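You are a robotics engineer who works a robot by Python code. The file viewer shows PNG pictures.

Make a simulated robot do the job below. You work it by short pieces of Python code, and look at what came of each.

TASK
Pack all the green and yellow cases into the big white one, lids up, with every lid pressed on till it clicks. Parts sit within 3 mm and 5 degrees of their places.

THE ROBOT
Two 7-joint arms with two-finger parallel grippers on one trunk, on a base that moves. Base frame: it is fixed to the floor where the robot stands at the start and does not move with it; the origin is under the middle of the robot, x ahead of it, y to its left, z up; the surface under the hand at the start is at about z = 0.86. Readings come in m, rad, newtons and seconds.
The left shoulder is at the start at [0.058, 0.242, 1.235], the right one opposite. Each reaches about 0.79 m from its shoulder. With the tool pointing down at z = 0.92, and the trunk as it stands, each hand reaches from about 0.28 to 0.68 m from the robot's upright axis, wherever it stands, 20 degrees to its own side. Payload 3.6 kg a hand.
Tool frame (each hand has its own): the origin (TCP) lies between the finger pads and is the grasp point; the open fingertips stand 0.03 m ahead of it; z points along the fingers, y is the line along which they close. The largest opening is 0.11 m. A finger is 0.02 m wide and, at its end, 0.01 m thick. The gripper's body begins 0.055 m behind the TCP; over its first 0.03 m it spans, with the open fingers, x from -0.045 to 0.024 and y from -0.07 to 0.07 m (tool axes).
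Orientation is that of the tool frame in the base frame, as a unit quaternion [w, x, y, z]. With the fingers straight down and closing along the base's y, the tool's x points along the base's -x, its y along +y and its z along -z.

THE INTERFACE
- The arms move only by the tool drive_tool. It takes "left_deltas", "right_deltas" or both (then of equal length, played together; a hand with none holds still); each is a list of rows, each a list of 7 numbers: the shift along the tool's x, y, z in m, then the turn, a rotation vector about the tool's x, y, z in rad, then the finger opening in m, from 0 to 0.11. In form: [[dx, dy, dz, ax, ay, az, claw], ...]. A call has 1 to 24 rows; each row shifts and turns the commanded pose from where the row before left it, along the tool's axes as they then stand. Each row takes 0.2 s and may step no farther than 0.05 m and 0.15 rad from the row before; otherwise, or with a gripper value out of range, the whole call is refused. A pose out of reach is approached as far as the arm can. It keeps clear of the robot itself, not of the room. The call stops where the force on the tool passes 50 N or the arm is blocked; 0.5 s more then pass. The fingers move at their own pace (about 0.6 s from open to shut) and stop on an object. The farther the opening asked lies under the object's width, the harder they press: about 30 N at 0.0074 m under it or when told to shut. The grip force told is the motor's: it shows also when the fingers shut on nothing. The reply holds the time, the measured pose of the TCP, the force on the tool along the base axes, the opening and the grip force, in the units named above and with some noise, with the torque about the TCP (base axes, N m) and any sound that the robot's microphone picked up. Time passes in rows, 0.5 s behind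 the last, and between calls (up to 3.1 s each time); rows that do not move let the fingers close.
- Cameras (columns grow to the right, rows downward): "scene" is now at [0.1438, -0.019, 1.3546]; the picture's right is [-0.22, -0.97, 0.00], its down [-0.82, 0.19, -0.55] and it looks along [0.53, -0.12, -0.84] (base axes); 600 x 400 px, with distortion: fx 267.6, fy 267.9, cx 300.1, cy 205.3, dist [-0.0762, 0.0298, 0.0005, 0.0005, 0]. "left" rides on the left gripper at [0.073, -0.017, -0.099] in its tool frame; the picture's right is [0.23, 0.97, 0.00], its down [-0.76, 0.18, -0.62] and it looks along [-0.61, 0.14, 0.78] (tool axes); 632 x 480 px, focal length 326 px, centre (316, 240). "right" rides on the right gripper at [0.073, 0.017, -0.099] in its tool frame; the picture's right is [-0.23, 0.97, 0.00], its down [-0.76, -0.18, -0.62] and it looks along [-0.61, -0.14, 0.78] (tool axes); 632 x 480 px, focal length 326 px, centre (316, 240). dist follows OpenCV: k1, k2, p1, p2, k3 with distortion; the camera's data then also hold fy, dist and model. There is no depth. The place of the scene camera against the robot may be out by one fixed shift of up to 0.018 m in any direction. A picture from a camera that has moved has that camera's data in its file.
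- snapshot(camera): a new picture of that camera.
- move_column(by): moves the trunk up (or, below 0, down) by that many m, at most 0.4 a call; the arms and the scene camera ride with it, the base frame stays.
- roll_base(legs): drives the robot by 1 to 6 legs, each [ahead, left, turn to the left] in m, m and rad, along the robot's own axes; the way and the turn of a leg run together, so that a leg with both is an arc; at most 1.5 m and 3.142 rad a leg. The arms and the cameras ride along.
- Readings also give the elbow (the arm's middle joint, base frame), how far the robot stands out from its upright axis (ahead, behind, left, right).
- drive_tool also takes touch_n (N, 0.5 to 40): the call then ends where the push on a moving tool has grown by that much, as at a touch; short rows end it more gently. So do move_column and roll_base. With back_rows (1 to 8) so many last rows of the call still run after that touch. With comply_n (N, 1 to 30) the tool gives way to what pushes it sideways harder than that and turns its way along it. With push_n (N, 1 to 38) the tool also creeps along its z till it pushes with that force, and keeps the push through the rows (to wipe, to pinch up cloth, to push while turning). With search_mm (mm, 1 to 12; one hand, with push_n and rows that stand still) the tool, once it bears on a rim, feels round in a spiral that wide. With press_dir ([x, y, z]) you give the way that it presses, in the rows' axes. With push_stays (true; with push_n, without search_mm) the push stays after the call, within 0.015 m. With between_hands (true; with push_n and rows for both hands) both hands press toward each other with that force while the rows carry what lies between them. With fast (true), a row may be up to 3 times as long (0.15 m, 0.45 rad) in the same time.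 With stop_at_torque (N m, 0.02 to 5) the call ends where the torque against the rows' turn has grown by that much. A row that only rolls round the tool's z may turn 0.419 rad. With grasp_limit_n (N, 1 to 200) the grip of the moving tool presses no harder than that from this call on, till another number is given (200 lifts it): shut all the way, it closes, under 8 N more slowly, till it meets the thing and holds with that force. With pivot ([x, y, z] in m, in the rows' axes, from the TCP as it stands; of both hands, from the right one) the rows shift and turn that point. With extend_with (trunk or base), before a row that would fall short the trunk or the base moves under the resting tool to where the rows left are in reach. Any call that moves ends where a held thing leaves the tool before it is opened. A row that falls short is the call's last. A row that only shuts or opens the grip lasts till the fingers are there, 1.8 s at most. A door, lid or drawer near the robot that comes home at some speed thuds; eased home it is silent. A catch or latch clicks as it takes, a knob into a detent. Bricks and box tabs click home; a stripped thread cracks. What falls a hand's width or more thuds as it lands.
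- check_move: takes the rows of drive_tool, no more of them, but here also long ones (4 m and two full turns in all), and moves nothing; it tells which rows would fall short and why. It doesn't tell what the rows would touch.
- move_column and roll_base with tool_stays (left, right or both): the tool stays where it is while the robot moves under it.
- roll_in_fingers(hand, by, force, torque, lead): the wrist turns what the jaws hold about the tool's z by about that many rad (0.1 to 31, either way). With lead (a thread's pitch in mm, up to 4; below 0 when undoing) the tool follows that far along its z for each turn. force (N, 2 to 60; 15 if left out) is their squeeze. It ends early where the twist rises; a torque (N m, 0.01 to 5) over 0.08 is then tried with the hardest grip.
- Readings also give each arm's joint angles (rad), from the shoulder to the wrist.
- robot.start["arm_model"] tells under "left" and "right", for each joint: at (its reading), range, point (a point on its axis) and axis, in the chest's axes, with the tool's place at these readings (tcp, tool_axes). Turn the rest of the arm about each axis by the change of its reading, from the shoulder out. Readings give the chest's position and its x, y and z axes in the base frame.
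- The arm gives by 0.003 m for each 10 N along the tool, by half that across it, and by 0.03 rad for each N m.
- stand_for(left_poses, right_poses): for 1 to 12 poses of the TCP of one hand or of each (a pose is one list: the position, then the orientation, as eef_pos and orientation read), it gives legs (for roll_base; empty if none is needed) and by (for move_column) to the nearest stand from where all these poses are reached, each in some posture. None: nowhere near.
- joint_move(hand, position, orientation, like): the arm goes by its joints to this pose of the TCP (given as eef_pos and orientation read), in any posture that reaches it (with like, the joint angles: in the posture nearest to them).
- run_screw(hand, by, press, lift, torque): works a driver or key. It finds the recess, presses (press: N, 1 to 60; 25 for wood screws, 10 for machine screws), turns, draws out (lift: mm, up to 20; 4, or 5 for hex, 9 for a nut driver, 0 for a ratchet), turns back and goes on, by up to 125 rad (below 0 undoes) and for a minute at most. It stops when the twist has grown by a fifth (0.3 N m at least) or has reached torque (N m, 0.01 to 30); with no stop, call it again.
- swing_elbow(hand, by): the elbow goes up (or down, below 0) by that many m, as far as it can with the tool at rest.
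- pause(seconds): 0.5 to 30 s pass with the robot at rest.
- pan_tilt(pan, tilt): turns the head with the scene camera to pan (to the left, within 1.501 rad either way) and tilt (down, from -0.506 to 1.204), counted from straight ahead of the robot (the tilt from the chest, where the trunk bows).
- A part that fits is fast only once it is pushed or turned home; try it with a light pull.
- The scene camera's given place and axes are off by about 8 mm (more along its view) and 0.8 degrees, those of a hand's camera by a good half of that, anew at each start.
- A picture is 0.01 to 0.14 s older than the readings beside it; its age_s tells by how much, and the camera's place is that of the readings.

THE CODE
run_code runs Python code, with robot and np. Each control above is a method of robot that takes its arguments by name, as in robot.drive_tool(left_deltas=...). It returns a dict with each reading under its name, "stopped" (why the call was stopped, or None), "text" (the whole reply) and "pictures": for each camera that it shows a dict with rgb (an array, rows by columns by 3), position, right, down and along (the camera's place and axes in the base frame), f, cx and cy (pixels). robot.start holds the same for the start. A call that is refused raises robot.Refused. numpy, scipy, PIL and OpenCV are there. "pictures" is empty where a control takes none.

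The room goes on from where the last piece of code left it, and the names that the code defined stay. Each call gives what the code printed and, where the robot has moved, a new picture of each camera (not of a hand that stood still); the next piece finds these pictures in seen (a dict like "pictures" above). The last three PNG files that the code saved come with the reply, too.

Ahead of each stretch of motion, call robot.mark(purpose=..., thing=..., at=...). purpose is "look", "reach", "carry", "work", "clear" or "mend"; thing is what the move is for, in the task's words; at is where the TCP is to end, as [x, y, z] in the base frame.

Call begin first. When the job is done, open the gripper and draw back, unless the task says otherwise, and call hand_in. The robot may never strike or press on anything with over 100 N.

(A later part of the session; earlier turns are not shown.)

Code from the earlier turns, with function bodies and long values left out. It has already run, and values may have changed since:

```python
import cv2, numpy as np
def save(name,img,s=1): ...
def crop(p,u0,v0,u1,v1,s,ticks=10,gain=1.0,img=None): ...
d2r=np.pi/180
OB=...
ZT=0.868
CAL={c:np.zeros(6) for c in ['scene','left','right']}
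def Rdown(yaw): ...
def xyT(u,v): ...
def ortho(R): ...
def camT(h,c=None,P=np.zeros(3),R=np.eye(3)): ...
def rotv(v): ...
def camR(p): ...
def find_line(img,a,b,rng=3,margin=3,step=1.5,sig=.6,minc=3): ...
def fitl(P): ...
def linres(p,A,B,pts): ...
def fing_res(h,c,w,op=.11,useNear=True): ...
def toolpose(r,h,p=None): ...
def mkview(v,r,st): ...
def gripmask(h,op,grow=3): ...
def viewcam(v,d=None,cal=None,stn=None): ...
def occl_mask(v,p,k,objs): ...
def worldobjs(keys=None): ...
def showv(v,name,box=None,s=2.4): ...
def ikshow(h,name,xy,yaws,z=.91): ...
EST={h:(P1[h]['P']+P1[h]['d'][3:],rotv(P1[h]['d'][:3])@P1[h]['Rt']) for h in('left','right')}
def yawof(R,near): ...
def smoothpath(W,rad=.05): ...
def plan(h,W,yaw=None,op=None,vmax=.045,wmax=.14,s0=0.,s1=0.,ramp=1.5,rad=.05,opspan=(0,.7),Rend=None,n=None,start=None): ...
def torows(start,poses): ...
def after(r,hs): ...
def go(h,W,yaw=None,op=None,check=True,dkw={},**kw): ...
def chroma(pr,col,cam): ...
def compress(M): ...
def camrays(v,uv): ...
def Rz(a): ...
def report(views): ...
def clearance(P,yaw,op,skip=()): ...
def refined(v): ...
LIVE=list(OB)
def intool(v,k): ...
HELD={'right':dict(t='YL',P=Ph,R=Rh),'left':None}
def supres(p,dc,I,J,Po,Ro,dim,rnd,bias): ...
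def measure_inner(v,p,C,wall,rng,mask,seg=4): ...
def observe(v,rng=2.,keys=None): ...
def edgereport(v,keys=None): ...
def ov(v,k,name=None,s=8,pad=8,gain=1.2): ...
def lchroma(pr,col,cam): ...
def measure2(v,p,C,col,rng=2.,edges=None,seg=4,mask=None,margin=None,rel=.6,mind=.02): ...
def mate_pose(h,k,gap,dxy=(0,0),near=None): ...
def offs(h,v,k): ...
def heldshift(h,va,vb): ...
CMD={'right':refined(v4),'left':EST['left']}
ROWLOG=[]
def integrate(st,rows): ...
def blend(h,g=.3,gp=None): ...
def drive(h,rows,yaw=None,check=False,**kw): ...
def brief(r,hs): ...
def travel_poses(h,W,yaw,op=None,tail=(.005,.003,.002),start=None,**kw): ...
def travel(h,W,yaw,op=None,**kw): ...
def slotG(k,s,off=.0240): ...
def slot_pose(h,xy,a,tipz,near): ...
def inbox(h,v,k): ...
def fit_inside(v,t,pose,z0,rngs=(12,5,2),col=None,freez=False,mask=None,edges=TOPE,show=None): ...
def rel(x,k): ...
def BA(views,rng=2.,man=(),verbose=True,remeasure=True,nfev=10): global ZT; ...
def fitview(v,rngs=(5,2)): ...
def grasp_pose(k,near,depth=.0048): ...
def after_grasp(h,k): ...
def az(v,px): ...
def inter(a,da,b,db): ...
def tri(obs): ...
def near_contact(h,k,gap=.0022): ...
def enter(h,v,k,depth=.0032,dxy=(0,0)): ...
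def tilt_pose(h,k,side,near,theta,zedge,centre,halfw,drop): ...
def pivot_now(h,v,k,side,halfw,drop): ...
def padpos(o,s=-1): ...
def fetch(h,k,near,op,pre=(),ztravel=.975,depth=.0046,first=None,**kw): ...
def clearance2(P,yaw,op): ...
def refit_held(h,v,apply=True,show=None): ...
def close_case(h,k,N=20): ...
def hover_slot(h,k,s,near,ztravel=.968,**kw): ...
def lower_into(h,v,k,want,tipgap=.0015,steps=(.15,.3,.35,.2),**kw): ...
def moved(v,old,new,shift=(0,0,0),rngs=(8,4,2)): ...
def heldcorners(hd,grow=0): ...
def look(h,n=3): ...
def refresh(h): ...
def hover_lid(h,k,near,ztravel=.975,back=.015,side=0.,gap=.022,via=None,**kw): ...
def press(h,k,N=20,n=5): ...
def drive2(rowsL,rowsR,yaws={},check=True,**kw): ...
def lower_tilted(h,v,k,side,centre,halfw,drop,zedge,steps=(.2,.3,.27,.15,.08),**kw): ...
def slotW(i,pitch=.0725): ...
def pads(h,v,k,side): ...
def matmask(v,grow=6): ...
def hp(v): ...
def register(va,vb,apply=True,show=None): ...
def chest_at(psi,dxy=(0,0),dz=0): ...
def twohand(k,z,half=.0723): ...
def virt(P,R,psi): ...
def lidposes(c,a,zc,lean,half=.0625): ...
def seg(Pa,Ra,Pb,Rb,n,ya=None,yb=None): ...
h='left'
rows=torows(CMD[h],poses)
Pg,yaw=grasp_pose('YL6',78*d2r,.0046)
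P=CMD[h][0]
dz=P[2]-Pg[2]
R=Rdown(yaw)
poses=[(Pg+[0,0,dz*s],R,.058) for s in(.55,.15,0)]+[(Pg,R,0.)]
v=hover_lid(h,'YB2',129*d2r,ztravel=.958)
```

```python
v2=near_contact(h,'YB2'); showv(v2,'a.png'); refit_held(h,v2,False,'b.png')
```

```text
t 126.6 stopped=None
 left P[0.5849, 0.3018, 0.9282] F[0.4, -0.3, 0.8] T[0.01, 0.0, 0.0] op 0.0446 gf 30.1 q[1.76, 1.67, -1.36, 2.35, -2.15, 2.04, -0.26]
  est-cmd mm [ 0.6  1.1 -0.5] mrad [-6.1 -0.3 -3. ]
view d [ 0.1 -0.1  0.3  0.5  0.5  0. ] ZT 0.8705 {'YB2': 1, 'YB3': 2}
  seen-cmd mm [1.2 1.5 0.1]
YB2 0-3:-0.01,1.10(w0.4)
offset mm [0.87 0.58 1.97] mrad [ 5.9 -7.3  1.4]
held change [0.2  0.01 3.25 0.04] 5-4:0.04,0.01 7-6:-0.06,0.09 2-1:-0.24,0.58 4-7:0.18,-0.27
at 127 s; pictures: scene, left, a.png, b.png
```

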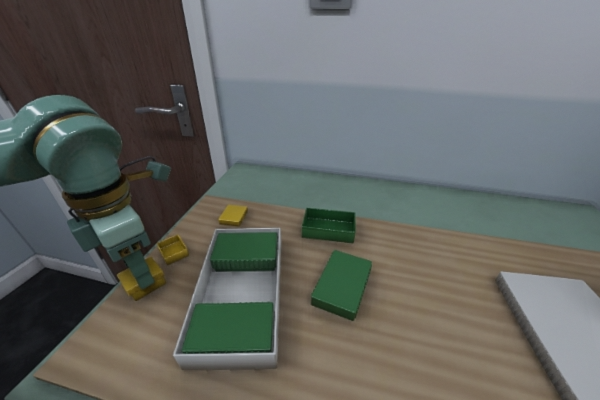

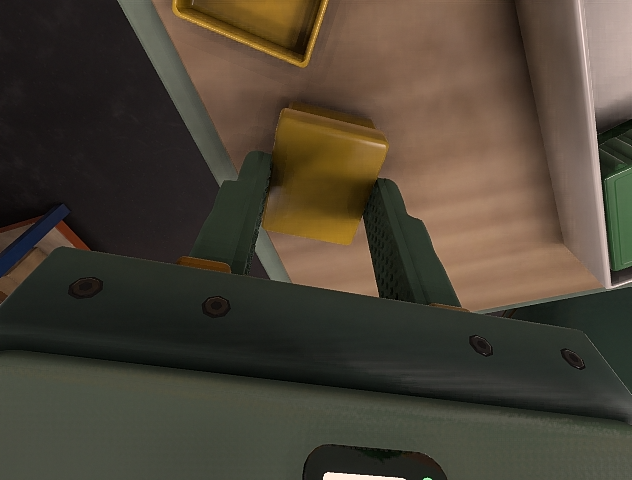

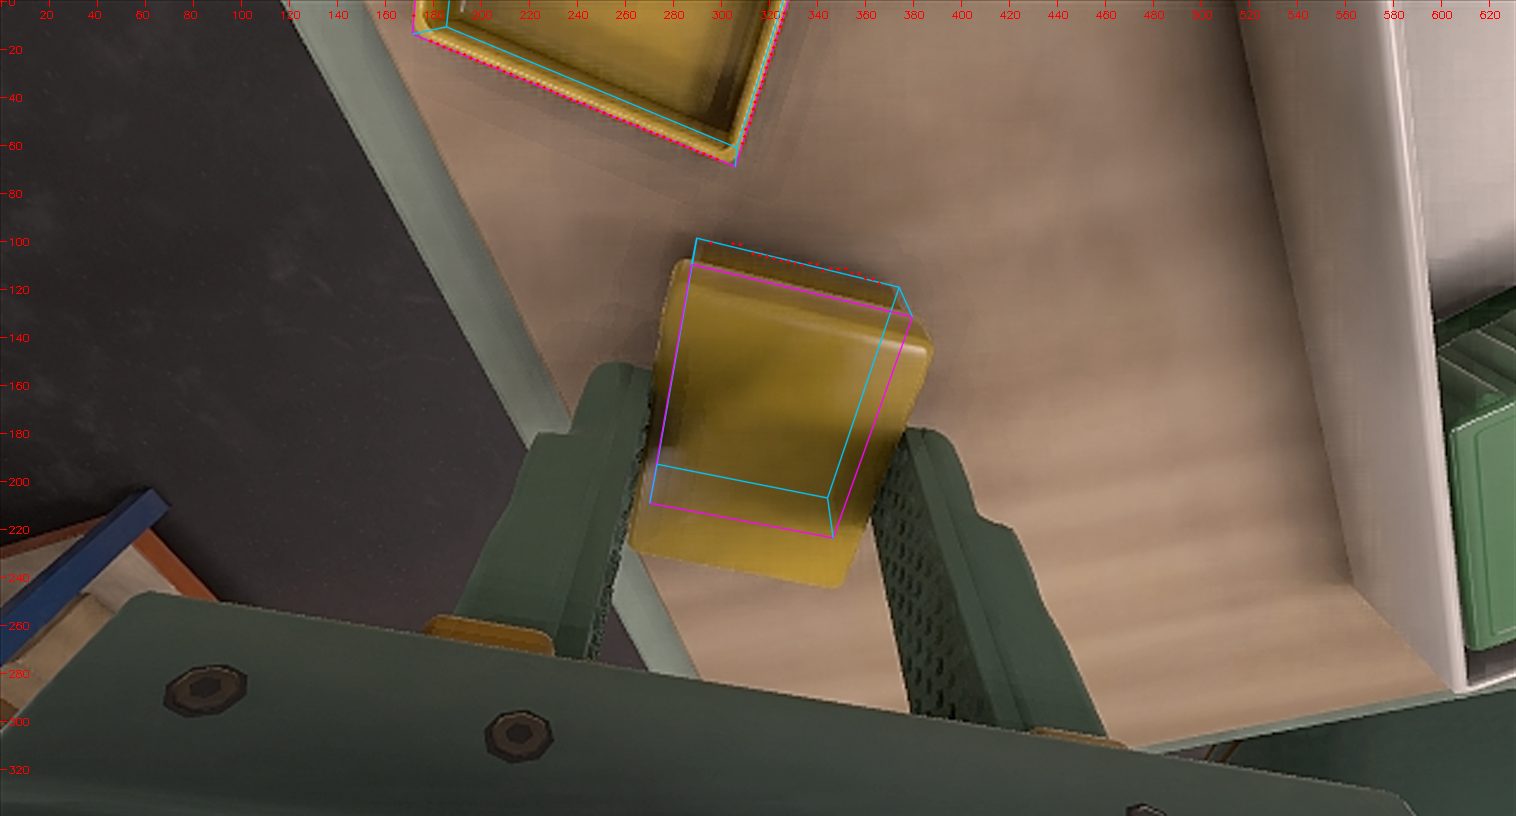

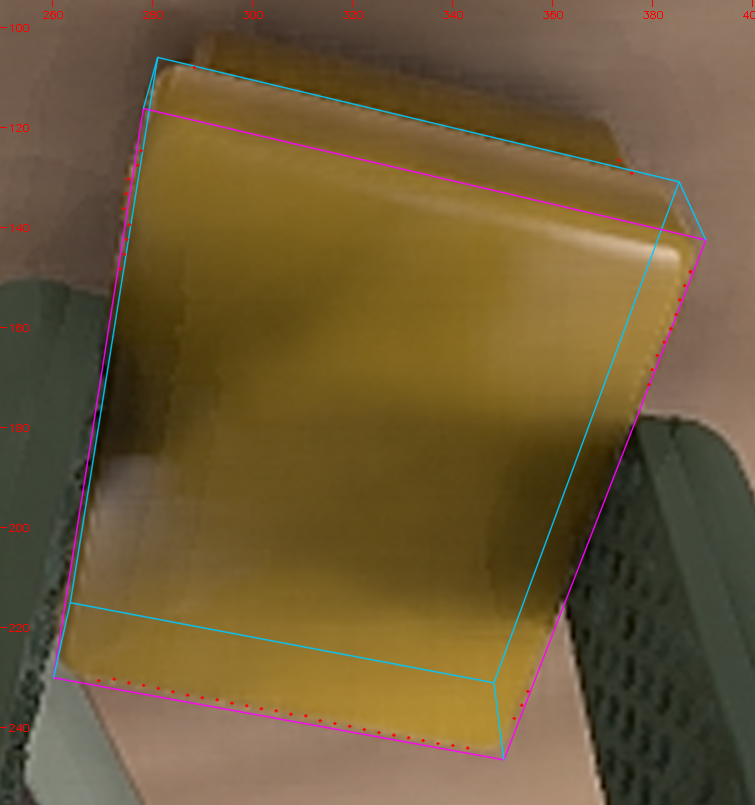

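```python
v3,r=enter(h,v2,'YB2',dxy=(-.0002,0))
if abs(r[h+'_contact_force'][2])<3:
    v4,r=press(h,'YB2',20,5)
    showv(v4,'a.png')
```

```text
offset mm [0.87 0.58 1.97] mrad [ 5.9 -7.3  1.4]
t 127.9 stopped=None
 left P[0.5851, 0.3018, 0.9228] F[0.2, 0.8, 0.0] T[0.0, 0.01, 0.02] op 0.0446 gf 29.5 q[1.75, 1.66, -1.37, 2.35, -2.15, 2.02, -0.24]
  est-cmd mm [ 0.7  1.6 -0.6] mrad [-4.2 -0.2 -2.1]
view d [ 0.  -0.2  0.1 -0.1  0.   0.7] ZT 0.8705 {'YB3': 3}
  seen-cmd mm [ 1.3  0.4 -0.3]
offset mm [-0.4  -0.14 -3.77] mrad [ 5.6 -6.8  2.4]
t 129.0 stopped=None
 left P[0.5842, 0.3012, 0.9161] F[0.3, 2.4, 20.9] T[0.16, 0.12, 0.0] op 0.0446 gf 29.9 q[1.73, 1.66, -1.38, 2.35, -2.16, 1.99, -0.22]
  >> left_mean force: [0.34, 1.39, 12.24]
  >> heard: snap
  est-cmd mm [-0.4  0.5 -7.1] mrad [ 1.6 -4.6  0.3]
view d [ 0.  -0.   0.1  0.1  0.1  0. ] ZT 0.8705 {'YB3': 2}
  seen-cmd mm [ 0.7 -0.5 -1.1]
offset mm [ -0.02  -0.91 -11.63] mrad [-2.1 -6.1  3.6]
held change [ 0.02 -0.02  1.43  0.15] 5-4:0.03,-0.04 7-6:0.00,0.27 2-1:0.00,-0.03 4-7:-0.04,-0.17
at 129 s; pictures: scene, left, a.png
```

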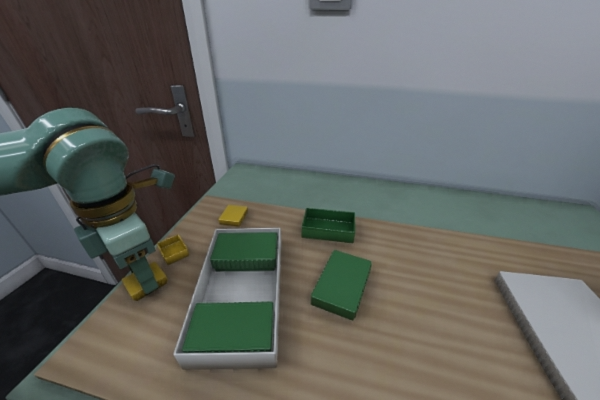

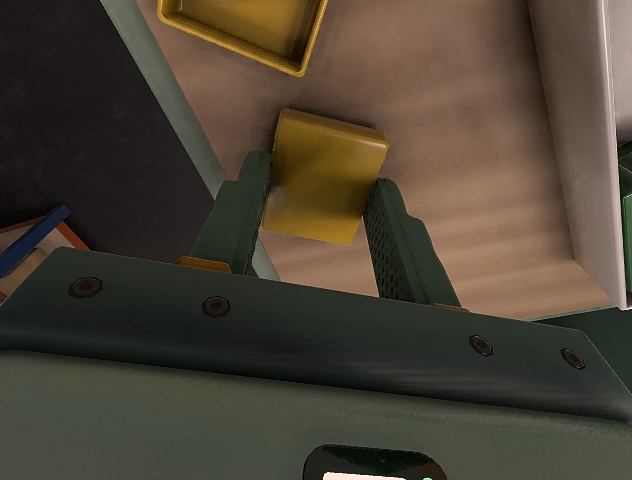

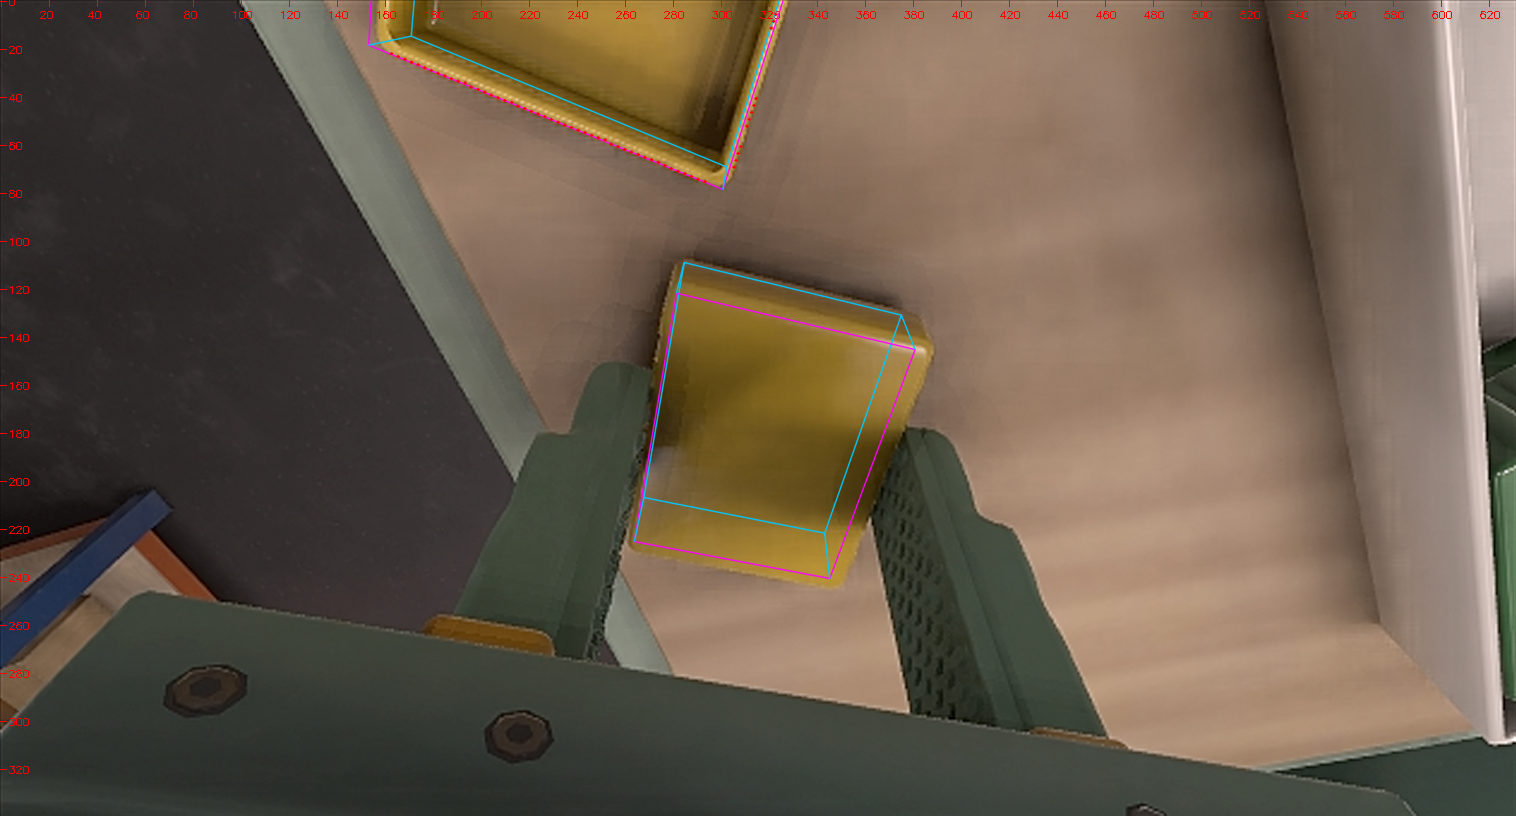

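```python
for i,(g,rw,kw,c,rr) in enumerate(ROWLOG):
    a=np.array(rw); tilt=np.degrees(np.arccos(min(1,-c[1][2,2])))
    print(i,g[0],'t%.1f'%rr['t'],len(rw),np.round(rr[g+'_eef_pos'],4),'tilt %.0f'%tilt,'op %.4f/%.4f'%(a[-1,6],rr[g+'_opening']),'gf',rr[g+'_finger_force'],'Fz',rr[g+'_contact_force'][2],kw,rr.get('heard',''))
```

```text
0 r t19.9 15 [ 0.2707 -0.4362  0.9398] tilt 0 op 0.0000/0.0449 gf 30.1 Fz -0.8 {} 
1 r t21.2 5 [ 0.2712 -0.4325  0.9293] tilt 0 op 0.0000/0.0449 gf 30.1 Fz 6.0 {} 
2 r t23.3 6 [ 0.2706 -0.4327  0.9709] tilt 0 op 0.0580/0.0578 gf 0.0 Fz 0.8 {} 
3 r t24.8 5 [ 0.2688 -0.4364  0.9158] tilt 0 op 0.0720/0.0716 gf 0.1 Fz 0.2 {} 
4 r t26.2 4 [ 0.2693 -0.4369  0.9158] tilt 0 op 0.0492/0.0489 gf 0.0 Fz 0.1 {} 
5 r t30.5 15 [ 0.5841 -0.2866  0.9066] tilt 0 op 0.0000/0.0449 gf 29.7 Fz 0.9 {} 
6 r t34.3 10 [ 0.4758 -0.517   0.9455] tilt 0 op 0.0000/0.0449 gf 29.9 Fz -0.1 {} 
7 r t36.0 4 [ 0.4861 -0.5278  0.9263] tilt 0 op 0.0000/0.0449 gf 30.1 Fz -0.8 {} 
8 r t37.1 4 [ 0.4871 -0.5274  0.9206] tilt 0 op 0.0000/0.0449 gf 29.7 Fz -0.1 {} 
9 r t38.4 5 [ 0.4864 -0.5269  0.9135] tilt 0 op 0.0000/0.0449 gf 29.7 Fz 22.0 {'push_n': 20} snap
10 r t40.5 9 [ 0.5261 -0.4446  0.9456] tilt 18 op 0.0000/0.0449 gf 30.6 Fz -0.3 {} 
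11 r t42.0 6 [ 0.5238 -0.4444  0.9198] tilt 18 op 0.0000/0.0449 gf 30.3 Fz -0.8 {} 
12 r t42.7 2 [ 0.5228 -0.4452  0.9199] tilt 18 op 0.0580/0.0577 gf 0.1 Fz -0.6 {} 
13 r t44.2 4 [ 0.5237 -0.4455  0.9193] tilt 18 op 0.0394/0.0388 gf 0.0 Fz 0.1 {} 
14 r t48.0 14 [ 0.6667 -0.1292  0.9099] tilt 0 op 0.0000/0.0447 gf 30.0 Fz -0.6 {} 
15 r t49.7 7 [ 0.6048 -0.2052  0.9461] tilt 0 op 0.0000/0.0447 gf 30.2 Fz 0.5 {} 
16 r t50.8 4 [ 0.6144 -0.2159  0.9266] tilt 0 op 0.0000/0.0447 gf 29.7 Fz -0.3 {} 
17 r t51.9 4 [ 0.6141 -0.215   0.9232] tilt 0 op 0.0000/0.0447 gf 30.0 Fz -0.9 {} 
18 r t53.1 5 [ 0.6149 -0.2144  0.9144] tilt 0 op 0.0000/0.0447 gf 30.1 Fz 21.1 {'push_n': 20} snap
19 r t55.5 10 [ 0.5383 -0.4142  0.9432] tilt 0 op 0.0000/0.0447 gf 30.0 Fz 0.0 {} 
20 r t56.9 5 [ 0.5374 -0.4136  0.9288] tilt 0 op 0.0000/0.0455 gf 4.9 Fz 1.6 {'grasp_limit_n': 3} 
21 r t57.6 2 [ 0.5377 -0.4129  0.9299] tilt 0 op 0.0560/0.0565 gf 0.2 Fz -0.3 {} 
22 r t62.2 17 [ 0.5395 -0.1684  0.9144] tilt 0 op 0.0000/0.0692 gf 30.0 Fz -0.3 {'grasp_limit_n': 200} 
23 r t64.7 10 [ 0.5137 -0.419   0.9602] tilt 0 op 0.0000/0.0692 gf 29.9 Fz 0.4 {} 
24 r t65.8 4 [ 0.531  -0.4316  0.9441] tilt 0 op 0.0000/0.0692 gf 29.7 Fz -0.4 {} 
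25 r t67.0 4 [ 0.5309 -0.4309  0.938 ] tilt 0 op 0.0000/0.0692 gf 29.8 Fz 0.1 {} 
26 r t68.6 7 [ 0.5307 -0.4318  0.9238] tilt 0 op 0.0000/0.0692 gf 29.5 Fz 22.4 {'push_n': 22} snap
27 r t74.8 7 [0.6104 0.1393 0.9325] tilt 13 op 0.0000/0.0694 gf 10.5 Fz 1.4 {'grasp_limit_n': 8} 
28 r t76.0 1 [0.6119 0.1406 0.9324] tilt 13 op 0.0780/0.0776 gf 0.1 Fz -0.3 {} 
29 r t77.7 3 [0.6116 0.1408 0.9321] tilt 13 op 0.0602/0.0624 gf 0.1 Fz 0.1 {} 
30 r t78.3 1 [0.6114 0.1403 0.9326] tilt 13 op 0.0592/0.0595 gf 0.1 Fz -0.2 {'grasp_limit_n': 200} 
31 r t81.6 11 [0.7292 0.0773 0.9078] tilt 0 op 0.0000/0.0448 gf 29.9 Fz -0.2 {} 
32 r t84.5 13 [0.4972 0.3096 0.9465] tilt 0 op 0.0000/0.0448 gf 29.7 Fz -0.2 {} 
33 r t85.6 4 [0.4997 0.3245 0.9273] tilt 0 op 0.0000/0.0448 gf 29.4 Fz -0.1 {} 
34 r t86.8 4 [0.5003 0.3229 0.9214] tilt 0 op 0.0000/0.0448 gf 30.2 Fz -0.5 {} 
35 r t87.9 5 [0.4991 0.3228 0.9133] tilt 0 op 0.0000/0.0448 gf 30.2 Fz 18.7 {'push_n': 20} snap
36 r t92.5 21 [ 0.2838 -0.3908  0.947 ] tilt 0 op 0.0000/0.0448 gf 30.1 Fz -1.0 {} 
37 r t93.8 5 [ 0.2823 -0.3874  0.9316] tilt 0 op 0.0000/0.0455 gf 4.7 Fz -0.7 {'grasp_limit_n': 3} 
38 r t94.4 1 [ 0.282  -0.3874  0.9303] tilt 0 op 0.0560/0.0563 gf 0.0 Fz -0.2 {} 
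39 r t99.3 17 [ 0.38   -0.4708  0.9144] tilt 0 op 0.0000/0.0690 gf 30.0 Fz -0.1 {'grasp_limit_n': 200} 
40 r t101.1 7 [ 0.2985 -0.4148  0.9604] tilt 0 op 0.0000/0.0690 gf 29.8 Fz -0.1 {} 
41 r t102.1 4 [ 0.2768 -0.4127  0.9463] tilt 0 op 0.0000/0.0690 gf 29.7 Fz 0.4 {} 
42 r t103.2 4 [ 0.2768 -0.4122  0.94  ] tilt 0 op 0.0000/0.0690 gf 30.2 Fz 0.2 {} 
43 r t104.8 7 [ 0.2775 -0.4119  0.9251] tilt 0 op 0.0000/0.0690 gf 29.9 Fz 21.8 {'push_n': 22} snap
44 r t108.8 18 [0.4896 0.1526 0.975 ] tilt 13 op 0.0000/0.0690 gf 29.9 Fz -1.2 {} 
45 r t110.3 6 [0.4865 0.154  0.9346] tilt 13 op 0.0000/0.0696 gf 10.2 Fz -0.2 {'grasp_limit_n': 8} 
46 r t110.8 1 [0.4875 0.1516 0.9337] tilt 13 op 0.0780/0.0777 gf 0.1 Fz 0.1 {} 
47 r t115.5 21 [ 0.6505 -0.0992  0.984 ] tilt 15 op 0.1000/0.1005 gf 0.1 Fz -0.6 {} 
48 l t121.3 7 [0.782  0.2375 0.9342] tilt 0 op 0.0580/0.0578 gf 0.0 Fz -0.1 {} 
49 l t123.2 4 [0.7809 0.2363 0.9086] tilt 0 op 0.0000/0.0446 gf 29.5 Fz 2.3 {} 
50 l t125.5 10 [0.5766 0.3133 0.9492] tilt 0 op 0.0000/0.0446 gf 30.1 Fz 0.0 {} 
51 l t126.6 4 [0.5849 0.3018 0.9282] tilt 0 op 0.0000/0.0446 gf 30.1 Fz 0.8 {} 
52 l t127.9 4 [0.5851 0.3018 0.9228] tilt 0 op 0.0000/0.0446 gf 29.5 Fz 0.0 {} 
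53 l t129.0 5 [0.5842 0.3012 0.9161] tilt 0 op 0.0000/0.0446 gf 29.9 Fz 20.9 {'push_n': 20} snap
at 129 s; pictures: none, as the robot has not moved
```

```python
LIVE.remove('YB2'); HELD[h]['fixed']=True
v=hover_slot(h,'GB1',-1,163*d2r,ztravel=.975); showv(v,'a.png'); refit_held(h,v,False)
```

```text
13 rows
t 132.7 stopped=None
 left P[0.6785, -0.0418, 0.9496] F[-0.1, 1.2, -0.1] T[0.02, -0.03, -0.02] op 0.0446 gf 29.9 q[1.8, 0.43, -1.33, 1.21, -2.48, 2.24, 0.3]
  est-cmd mm [-0.5  2.2  2.8] mrad [ 2.3  1.7 -2.8]
view d [ 0.6  0.1  1.1  0.4  0.3 -0.7] ZT 0.8705 {'WB': 4, 'WL': 2, 'GB1': 6, 'GL1': 3}
  seen-cmd mm [1.3 1.4 1. ]
GB1 10-11:0.10,0.10(w3.8) 6-5:0.09,0.17(w3.6) 5-4:-0.06,-0.15(w4.3) 2-6:-0.06,0.04(w3.2) 3-2:-0.07,-0.06(w1.9) 4-7:0.01,0.07(w4.1)
in GB1 [-21.54  -0.62  38.35] yaw mrad -0.6 tilt [-2.1 -0.7] tip over rim 20.4
held change [ 0.07 -0.02 -0.66  0.  ] 5-4:0.04,0.05 7-6:0.10,0.13 2-1:0.06,-0.05 4-7:-0.06,0.06
at 133 s; pictures: scene, left, a.png
```

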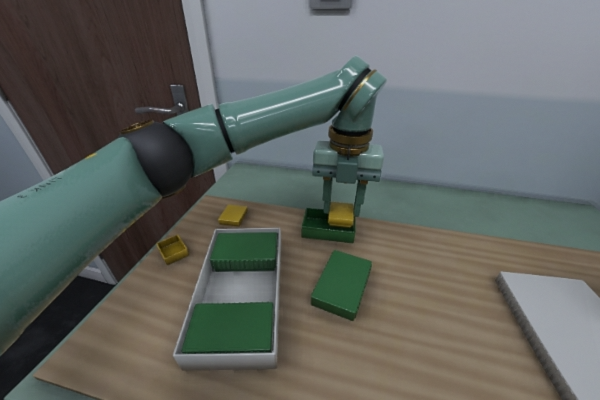

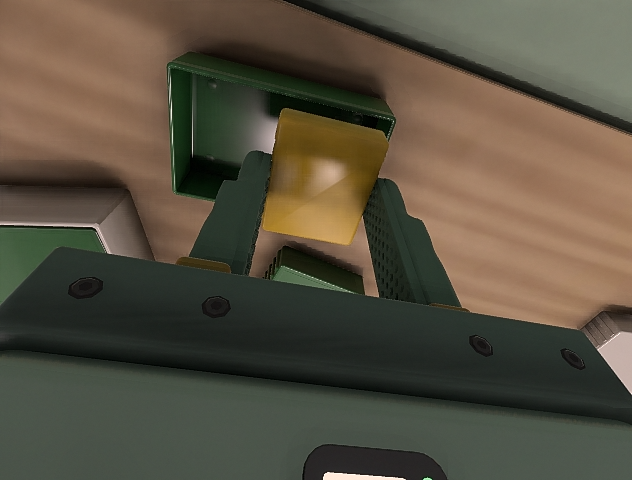

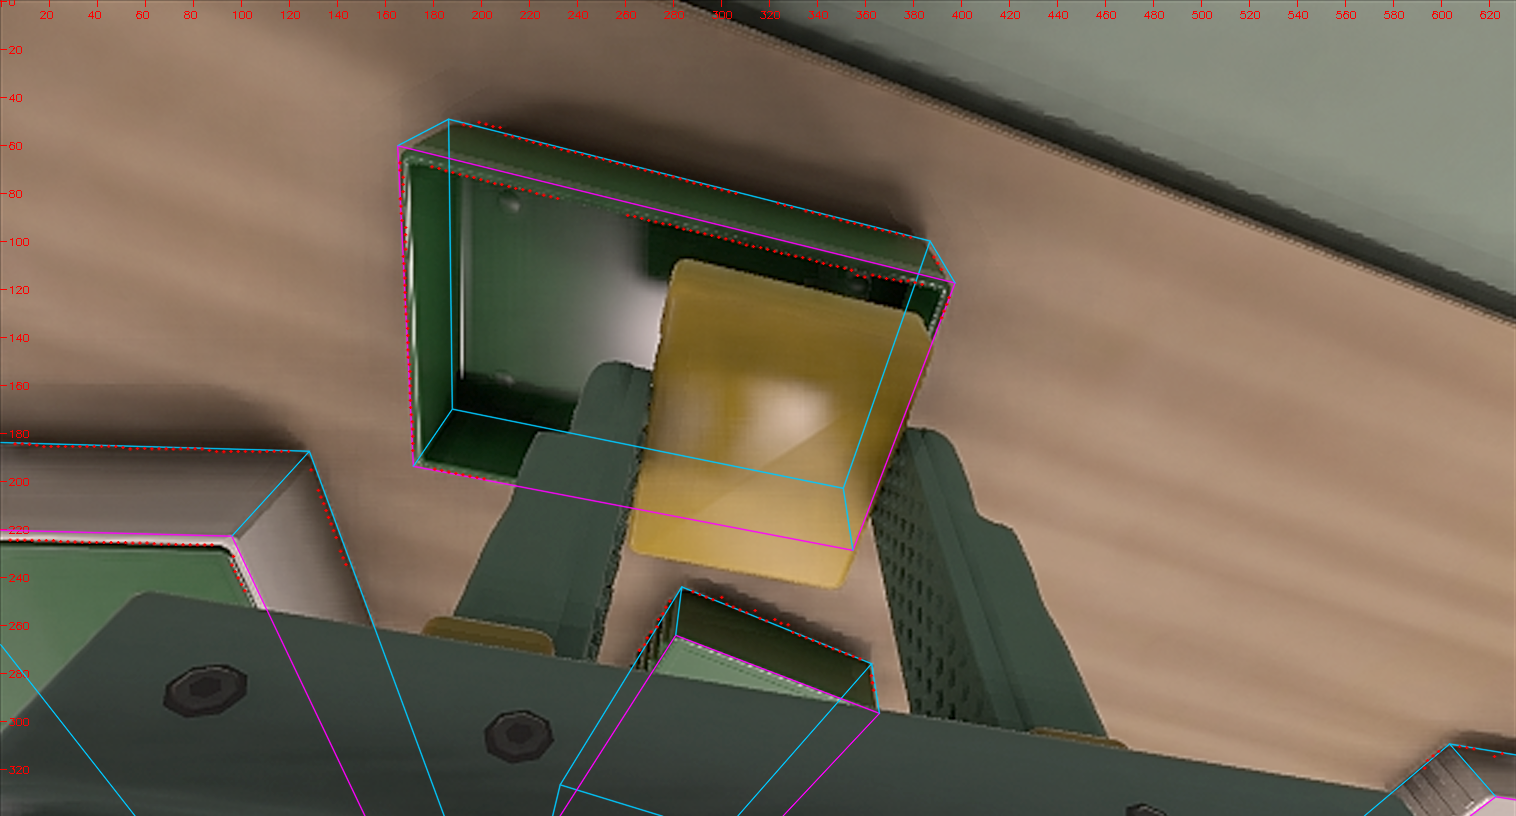

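```python
blend(h,.3,1.); r=lower_into(h,v,'GB1',(-.0234,0),tipgap=.003,grasp_limit_n=3)
v=look(h); fitview(v,(4,2)); edgereport(v,['GB1']); inbox(h,v,'GB1'); save('a.png',crop(v,140,30,460,280,3.2))
```

```text
in GB1 [-21.54  -0.62  38.35] yaw mrad -0.6 tilt [-2.1 -0.7] tip over rim 20.4
t 134.1 stopped=None
 left P[0.6783, -0.045, 0.9305] F[-0.6, 0.2, -0.6] T[0.02, -0.04, -0.01] op 0.0457 gf 4.9 q[1.76, 0.43, -1.32, 1.21, -2.48, 2.2, 0.32]
  est-cmd mm [-0.7 -1.4 -0.8] mrad [ 2.7  0.9 -1.8]
view d [ 0.2 -0.3  0.6  0.2  1.   0.3] ZT 0.8705 {'WB': 2, 'GB1': 6, 'GL1': 2}
  seen-cmd mm [ 0.4 -0.2 -0.6]
GB1 10-11:0.01,-0.00(w3.6) 6-5:0.00,0.09(w3.2) 5-4:-0.11,0.01(w4.5) 2-6:-0.07,0.03(w3.5) 3-2:-0.06,0.01(w1.9) 4-7:-0.02,-0.03(w4.6)
in GB1 [-23.77  -0.36  20.13] yaw mrad -1.0 tilt [-2.4 -0.6] tip over rim 2.2
at 134 s; pictures: scene, left, a.png
```

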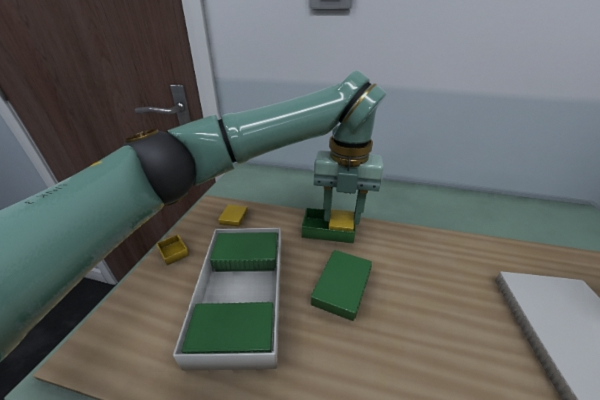

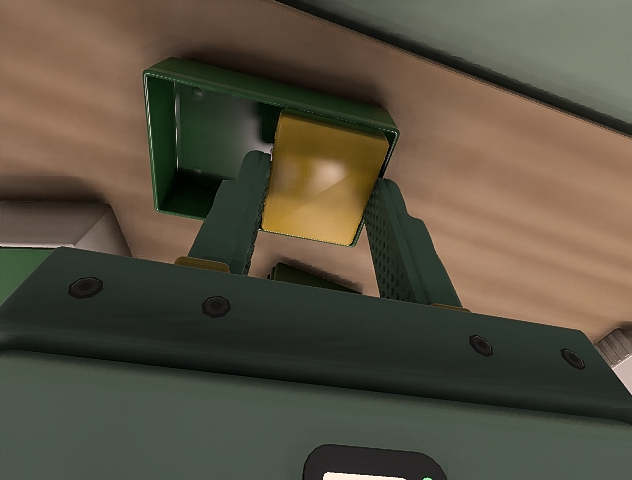

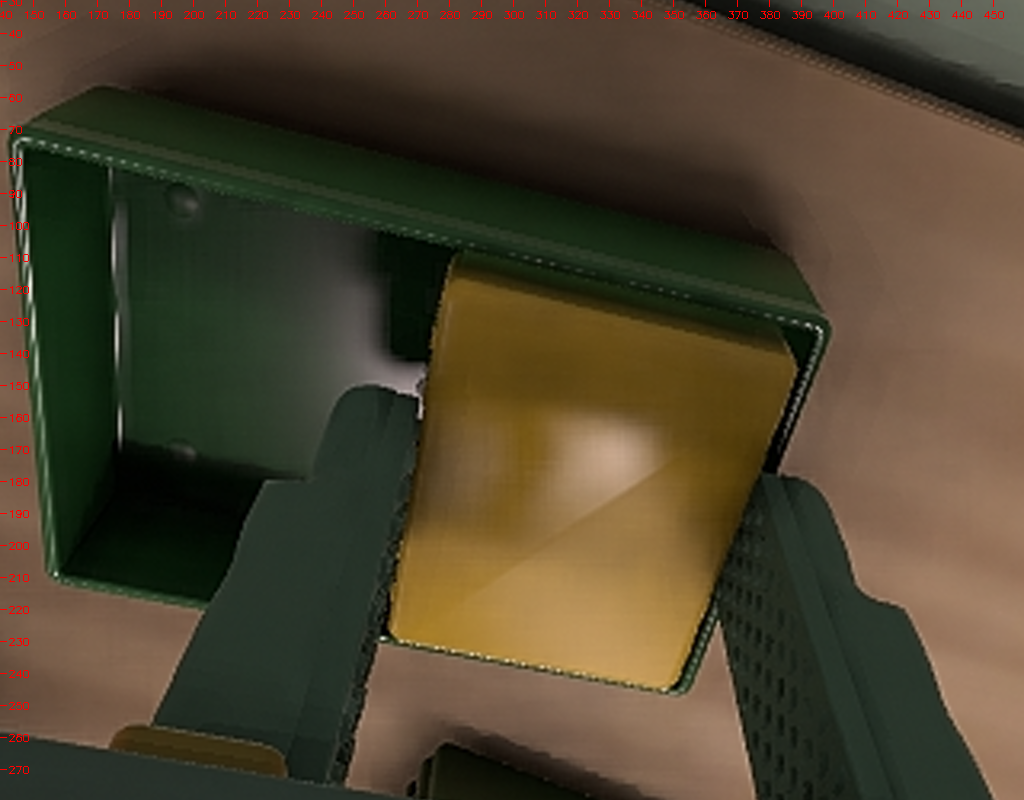

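```python
robot.mark(purpose='clear',thing='yellow case',at=CMD[h][0].tolist())
r=drive(h,[[0,0,0,0,0,0,.056]]); HELD[h]=None
v=look(h); fitview(v,(4,2)); edgereport(v,['GB1'])
a=OB['GB1'][2]+np.pi/2
x,res=fit_inside(v,'YL',np.r_[slotG('GB1',-1),a],ZT+.0078,rngs=(8,3,2),freez=True,show='b.png'); print(rel(x,'GB1'),round((x[3]-ZT)*1000,1),res)
```

```text
t 134.7 stopped=None
 left P[0.6779, -0.045, 0.9304] F[0.3, -0.5, -0.6] T[-0.02, 0.0, 0.0] op 0.0561 gf 0.0 q[1.76, 0.43, -1.32, 1.21, -2.48, 2.2, 0.32]
  >> left_mean force: [0.14, 0.13, -0.36]
  est-cmd mm [-0.9 -1.  -0.6] mrad [ 1.9  0.6 -1.2]
view d [ 0.3 -0.1  0.4  0.   0.9  0.3] ZT 0.8705 {'WB': 2, 'GB1': 6, 'GL1': 2}
  seen-cmd mm [ 0.1 -0.3 -0.3]
GB1 10-11:-0.25,0.05(w4.3) 6-5:-0.01,0.05(w5.0) 5-4:0.19,-0.02(w5.1) 2-6:-0.10,-0.00(w3.6) 3-2:-0.02,0.01(w1.8) 4-7:-0.02,-0.05(w4.6)
(array([-23.7,  -0.1]), np.float64(-0.4)) 8.7 [ 0.12  0.11  0.11  0.08 -0.1   0.04 -0.21  0.01]
at 135 s; pictures: scene, left, b.png
```

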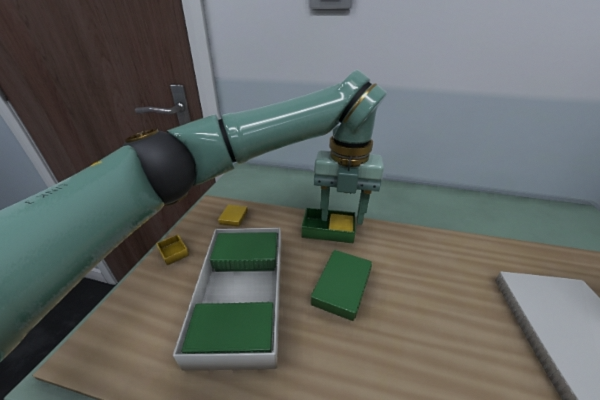

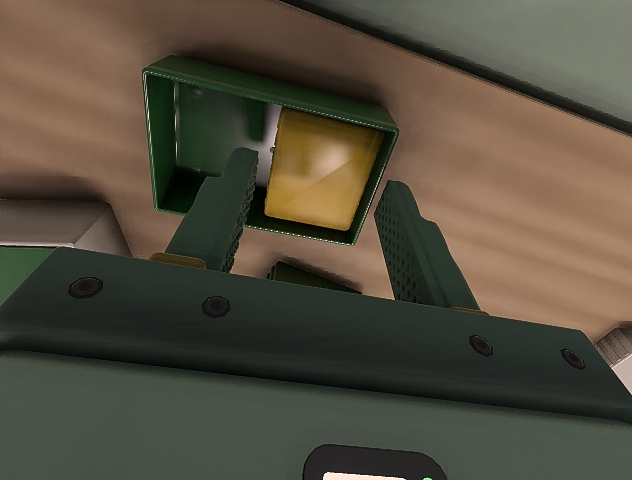

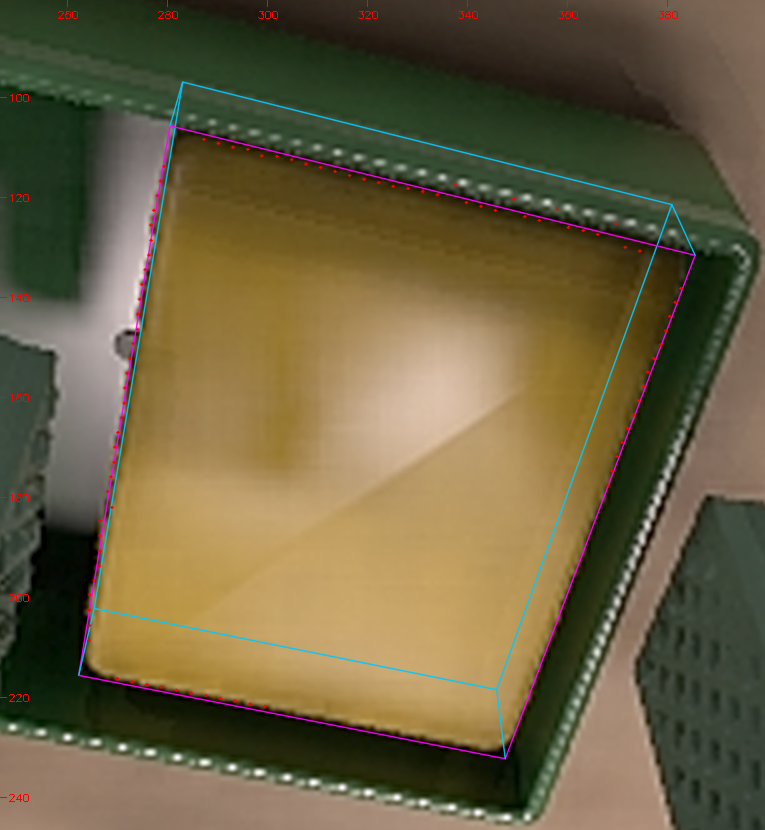

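```python
v=fetch(h,'YL5',163*d2r,.058,ztravel=.962,depth=.005); showv(v,'a.png')
```

```text
[0.7501 0.1716 0.9084] 163.1 [('YL5', np.float64(6.3))]
11 rows
t 137.9 stopped=None
 left P[0.7486, 0.1718, 0.9086] F[-0.7, 0.0, 1.3] T[-0.03, 0.01, 0.01] op 0.0447 gf 30.1 q[1.7, 1.04, -1.34, 1.54, -2.35, 2.09, 0.12]
  est-cmd mm [-1.5  0.2  0.2] mrad [-4.5 -3.4  0.4]
view d [-0.2  0.1 -0.  -0.1 -0.1  0.3] ZT 0.8705 {'GB1': 3, 'YL5g': 4}
  seen-cmd mm [-0.   0.2  0.6]
in hand [-0.04  0.15 38.47] [ 4.2 -4.   0. ] grip depth 4.4
YL5g 5-4:0.06,0.25(w1.8) 0-3:1.12,1.13(w0.4) 7-6:0.01,0.06(w4.0) 6-5:0.02,-0.01(w5.1)
at 138 s; pictures: scene, left, a.png
```

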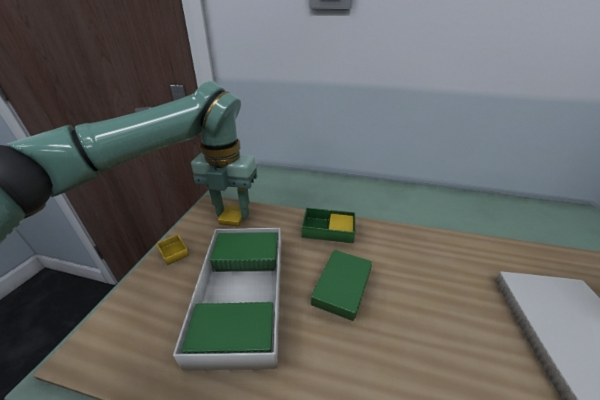

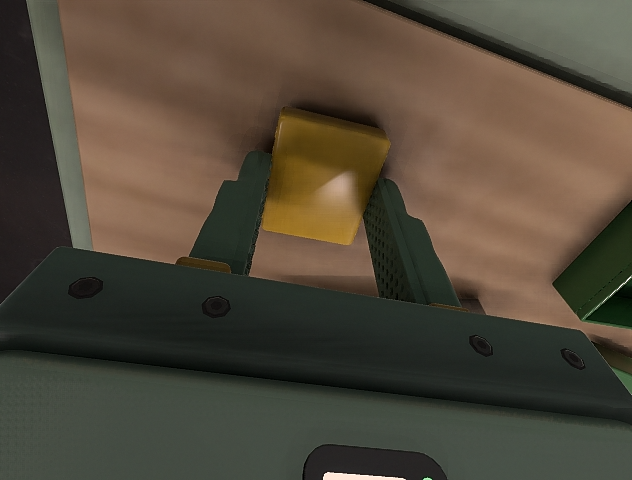

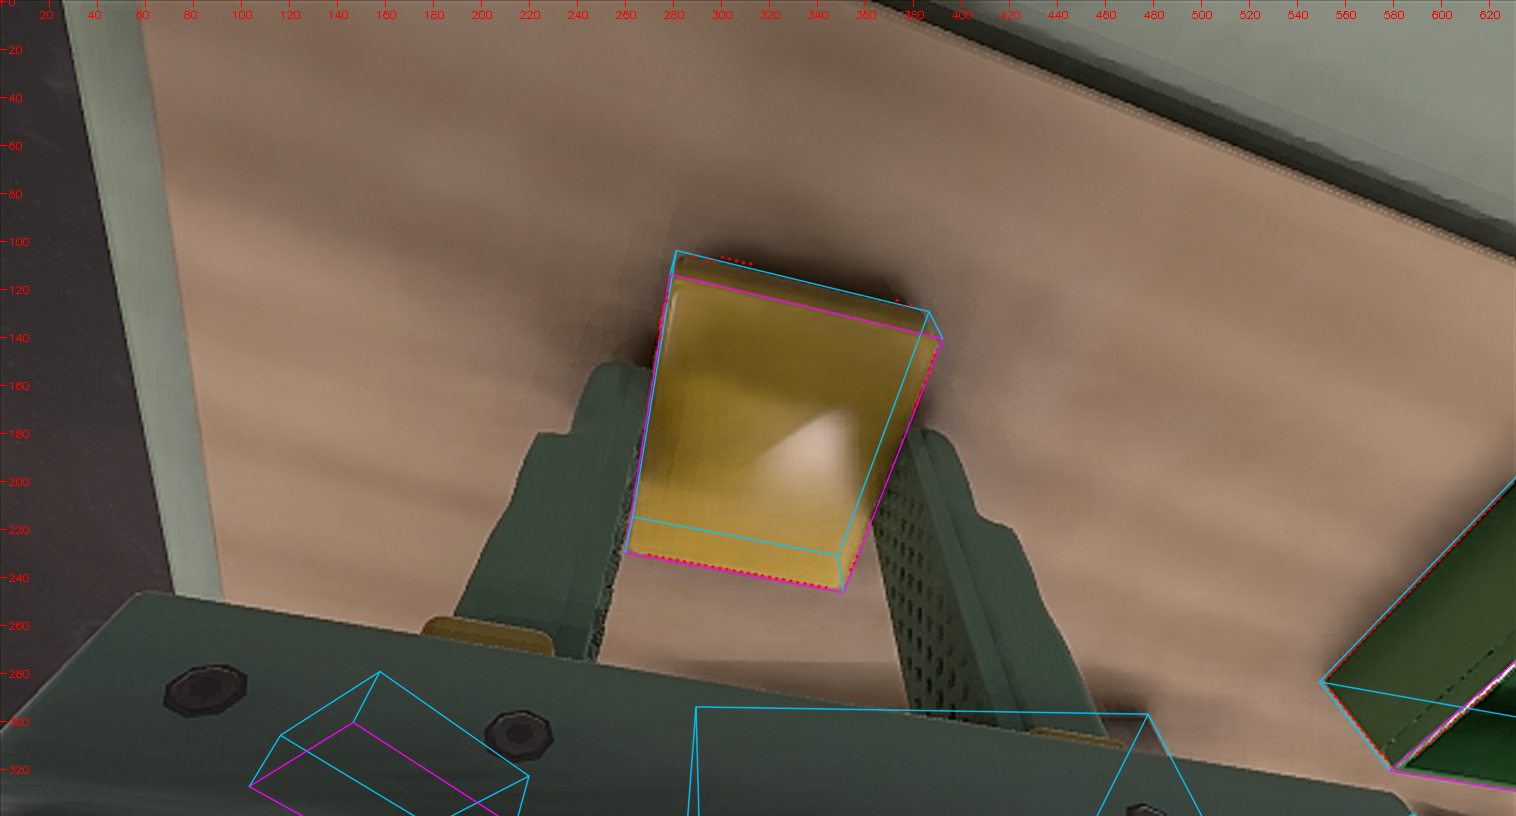

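```python
v=hover_lid(h,'YB3',211*d2r,ztravel=.963,rad=.025); showv(v,'a.png'); print(np.round(HELD[h]['P']*1000,2))
```

```text
10 rows
t 140.4 stopped=None
 left P[0.6425, 0.2671, 0.9464] F[0.0, 0.1, 0.1] T[-0.04, 0.0, 0.01] op 0.0447 gf 30.0 q[1.61, 1.46, -1.15, 2.1, -2.26, 2.19, 1.06]
  est-cmd mm [-0.7 -0.4 -0.9] mrad [-1.4 -2.5 -1.1]
view d [-1.3  0.   0.  -0.   0.6  0.1] ZT 0.8705 {'WB': 5, 'GB1': 1, 'YB3': 5}
  seen-cmd mm [ 0.7  1.  -0.5]
held change [-0.09 -0.06 -0.6   0.12] 5-4:-0.06,0.04 7-6:0.17,-0.02 2-1:-0.03,-0.08 4-7:-0.06,0.00
YB3 5-4:0.11,0.08(w4.4) 0-3:-0.07,-0.26(w1.3) 8-9:0.03,0.02(w4.3) 7-6:0.26,0.19(w3.8) 11-8:-0.03,0.01(w4.8)
offset mm [14.24  0.5  21.22] mrad [-1.   3.7 -0.7]
[-2.000e-02  1.200e-01  3.845e+01]
at 140 s; pictures: scene, left, a.png
```

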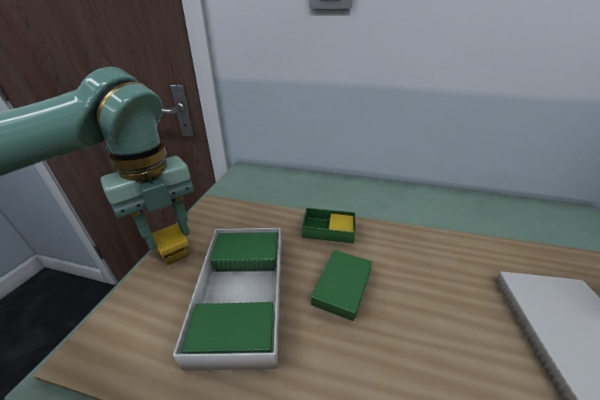

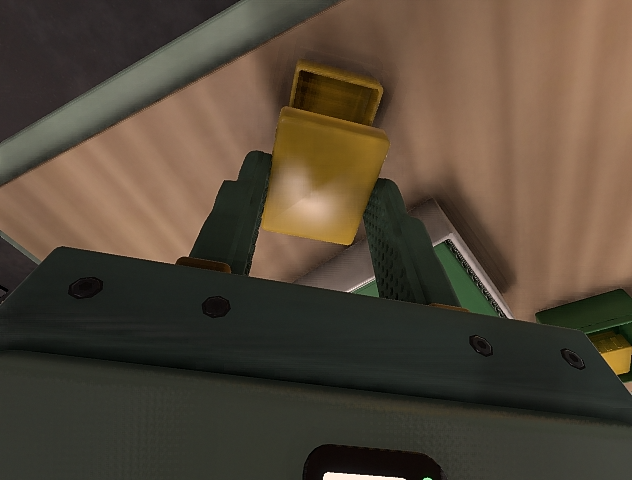

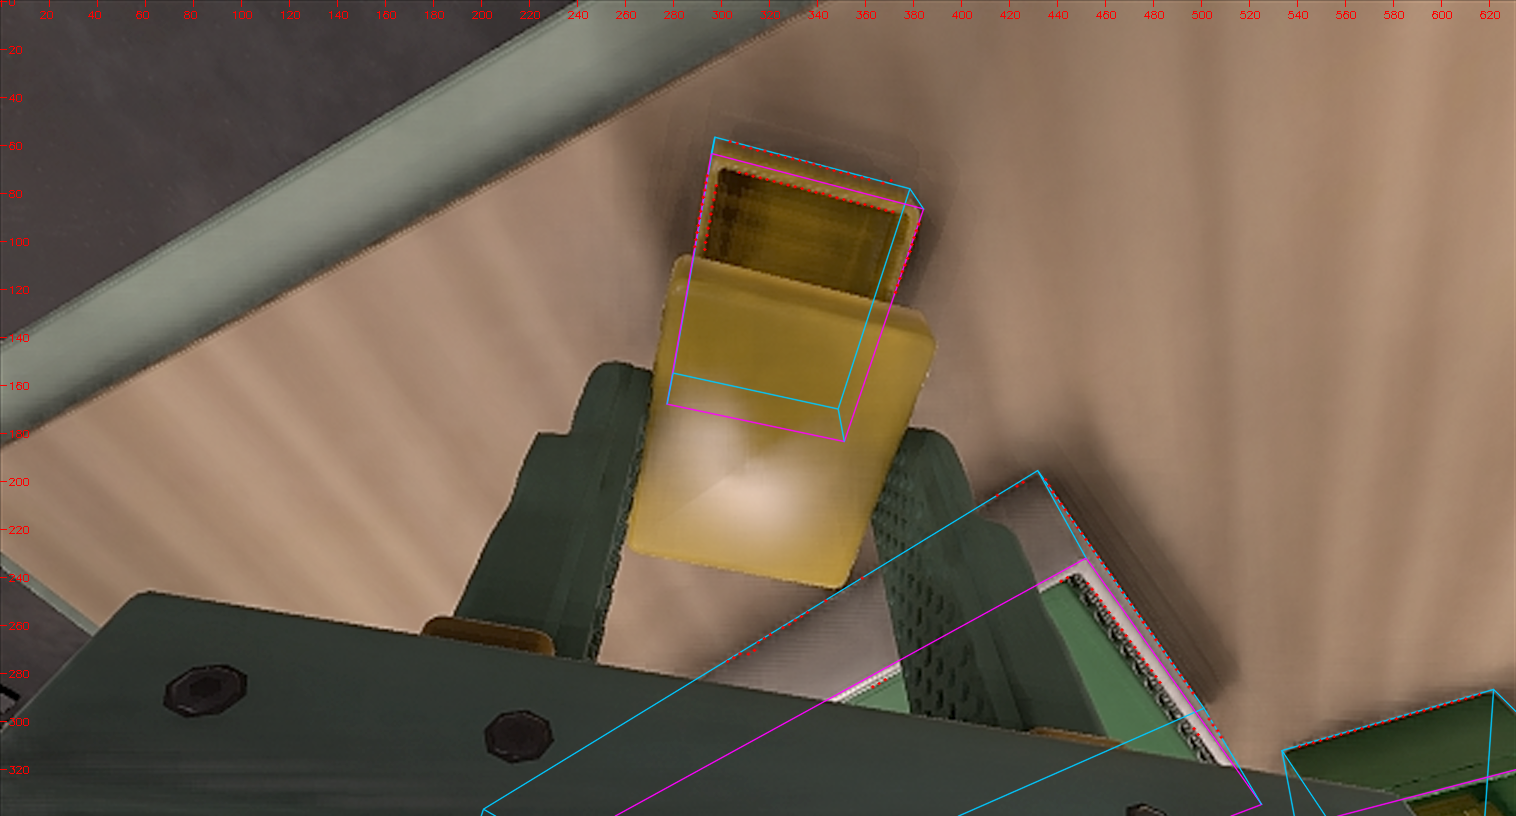

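```python
v4,r=close_case(h,'YB3'); showv(v4,'a.png')
```

```text
t 141.4 stopped=None
 left P[0.655, 0.2754, 0.9275] F[-0.1, -0.7, -0.7] T[0.02, -0.02, 0.02] op 0.0447 gf 30.2 q[1.57, 1.47, -1.17, 2.06, -2.25, 2.11, 1.05]
  est-cmd mm [-0.3  1.1 -0.5] mrad [-2.   2.  -1.5]
view d [-0.5 -0.3 -0.3  0.1  0.4  0.1] ZT 0.8705 {'WB': 2, 'GB1': 1, 'YB3': 1}
  seen-cmd mm [ 0.4  0.4 -0.4]
YB3 0-3:-0.02,-0.09(w1.3)
offset mm [0.52 0.07 2.1 ] mrad [-1.5  3.8 -1.9]
offset mm [0.52 0.07 2.1 ] mrad [-1.5  3.8 -1.9]
offset mm [0.52 0.07 2.1 ] mrad [-1.5  3.8 -1.9]
t 142.5 stopped=None
 left P[0.6549, 0.2739, 0.9223] F[-0.2, -0.3, 0.8] T[0.02, 0.02, -0.03] op 0.0447 gf 30.3 q[1.55, 1.47, -1.18, 2.06, -2.24, 2.09, 1.07]
  est-cmd mm [-0.8 -1.  -0.3] mrad [-1.4  1.4 -1. ]
view d [ 0.2 -0.  -0.1 -0.1  0.4 -0.3] ZT 0.8705 {'WB': 2}
  seen-cmd mm [ 0.3 -0.1 -1.2]
offset mm [ 0.68 -0.33 -4.12] mrad [-2.3  3.4 -1.1]
t 143.7 stopped=None
 left P[0.6549, 0.2755, 0.9145] F[-0.7, 2.0, 22.5] T[0.14, 0.02, -0.02] op 0.0447 gf 30.5 q[1.53, 1.48, -1.18, 2.07, -2.24, 2.05, 1.09]
  >> left_mean force: [1.09, 0.63, 12.06]
  >> heard: snap
  est-cmd mm [-0.6  0.9 -8. ] mrad [-1.8 -3.4  3.1]
view d [0. 0. 0. 0. 0. 0.] ZT 0.8705 {}
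  seen-cmd mm [ 0.8 -0.2  0.1]
offset mm [  0.19   0.21 -10.76] mrad [ 2.  -1.1  2.2]
held change [-0.1  -0.01 -0.1   0.48] 5-4:0.08,0.06 7-6:0.19,0.20 2-1:-0.11,-0.14 4-7:-0.08,-0.09
at 144 s; pictures: scene, left, a.png
```

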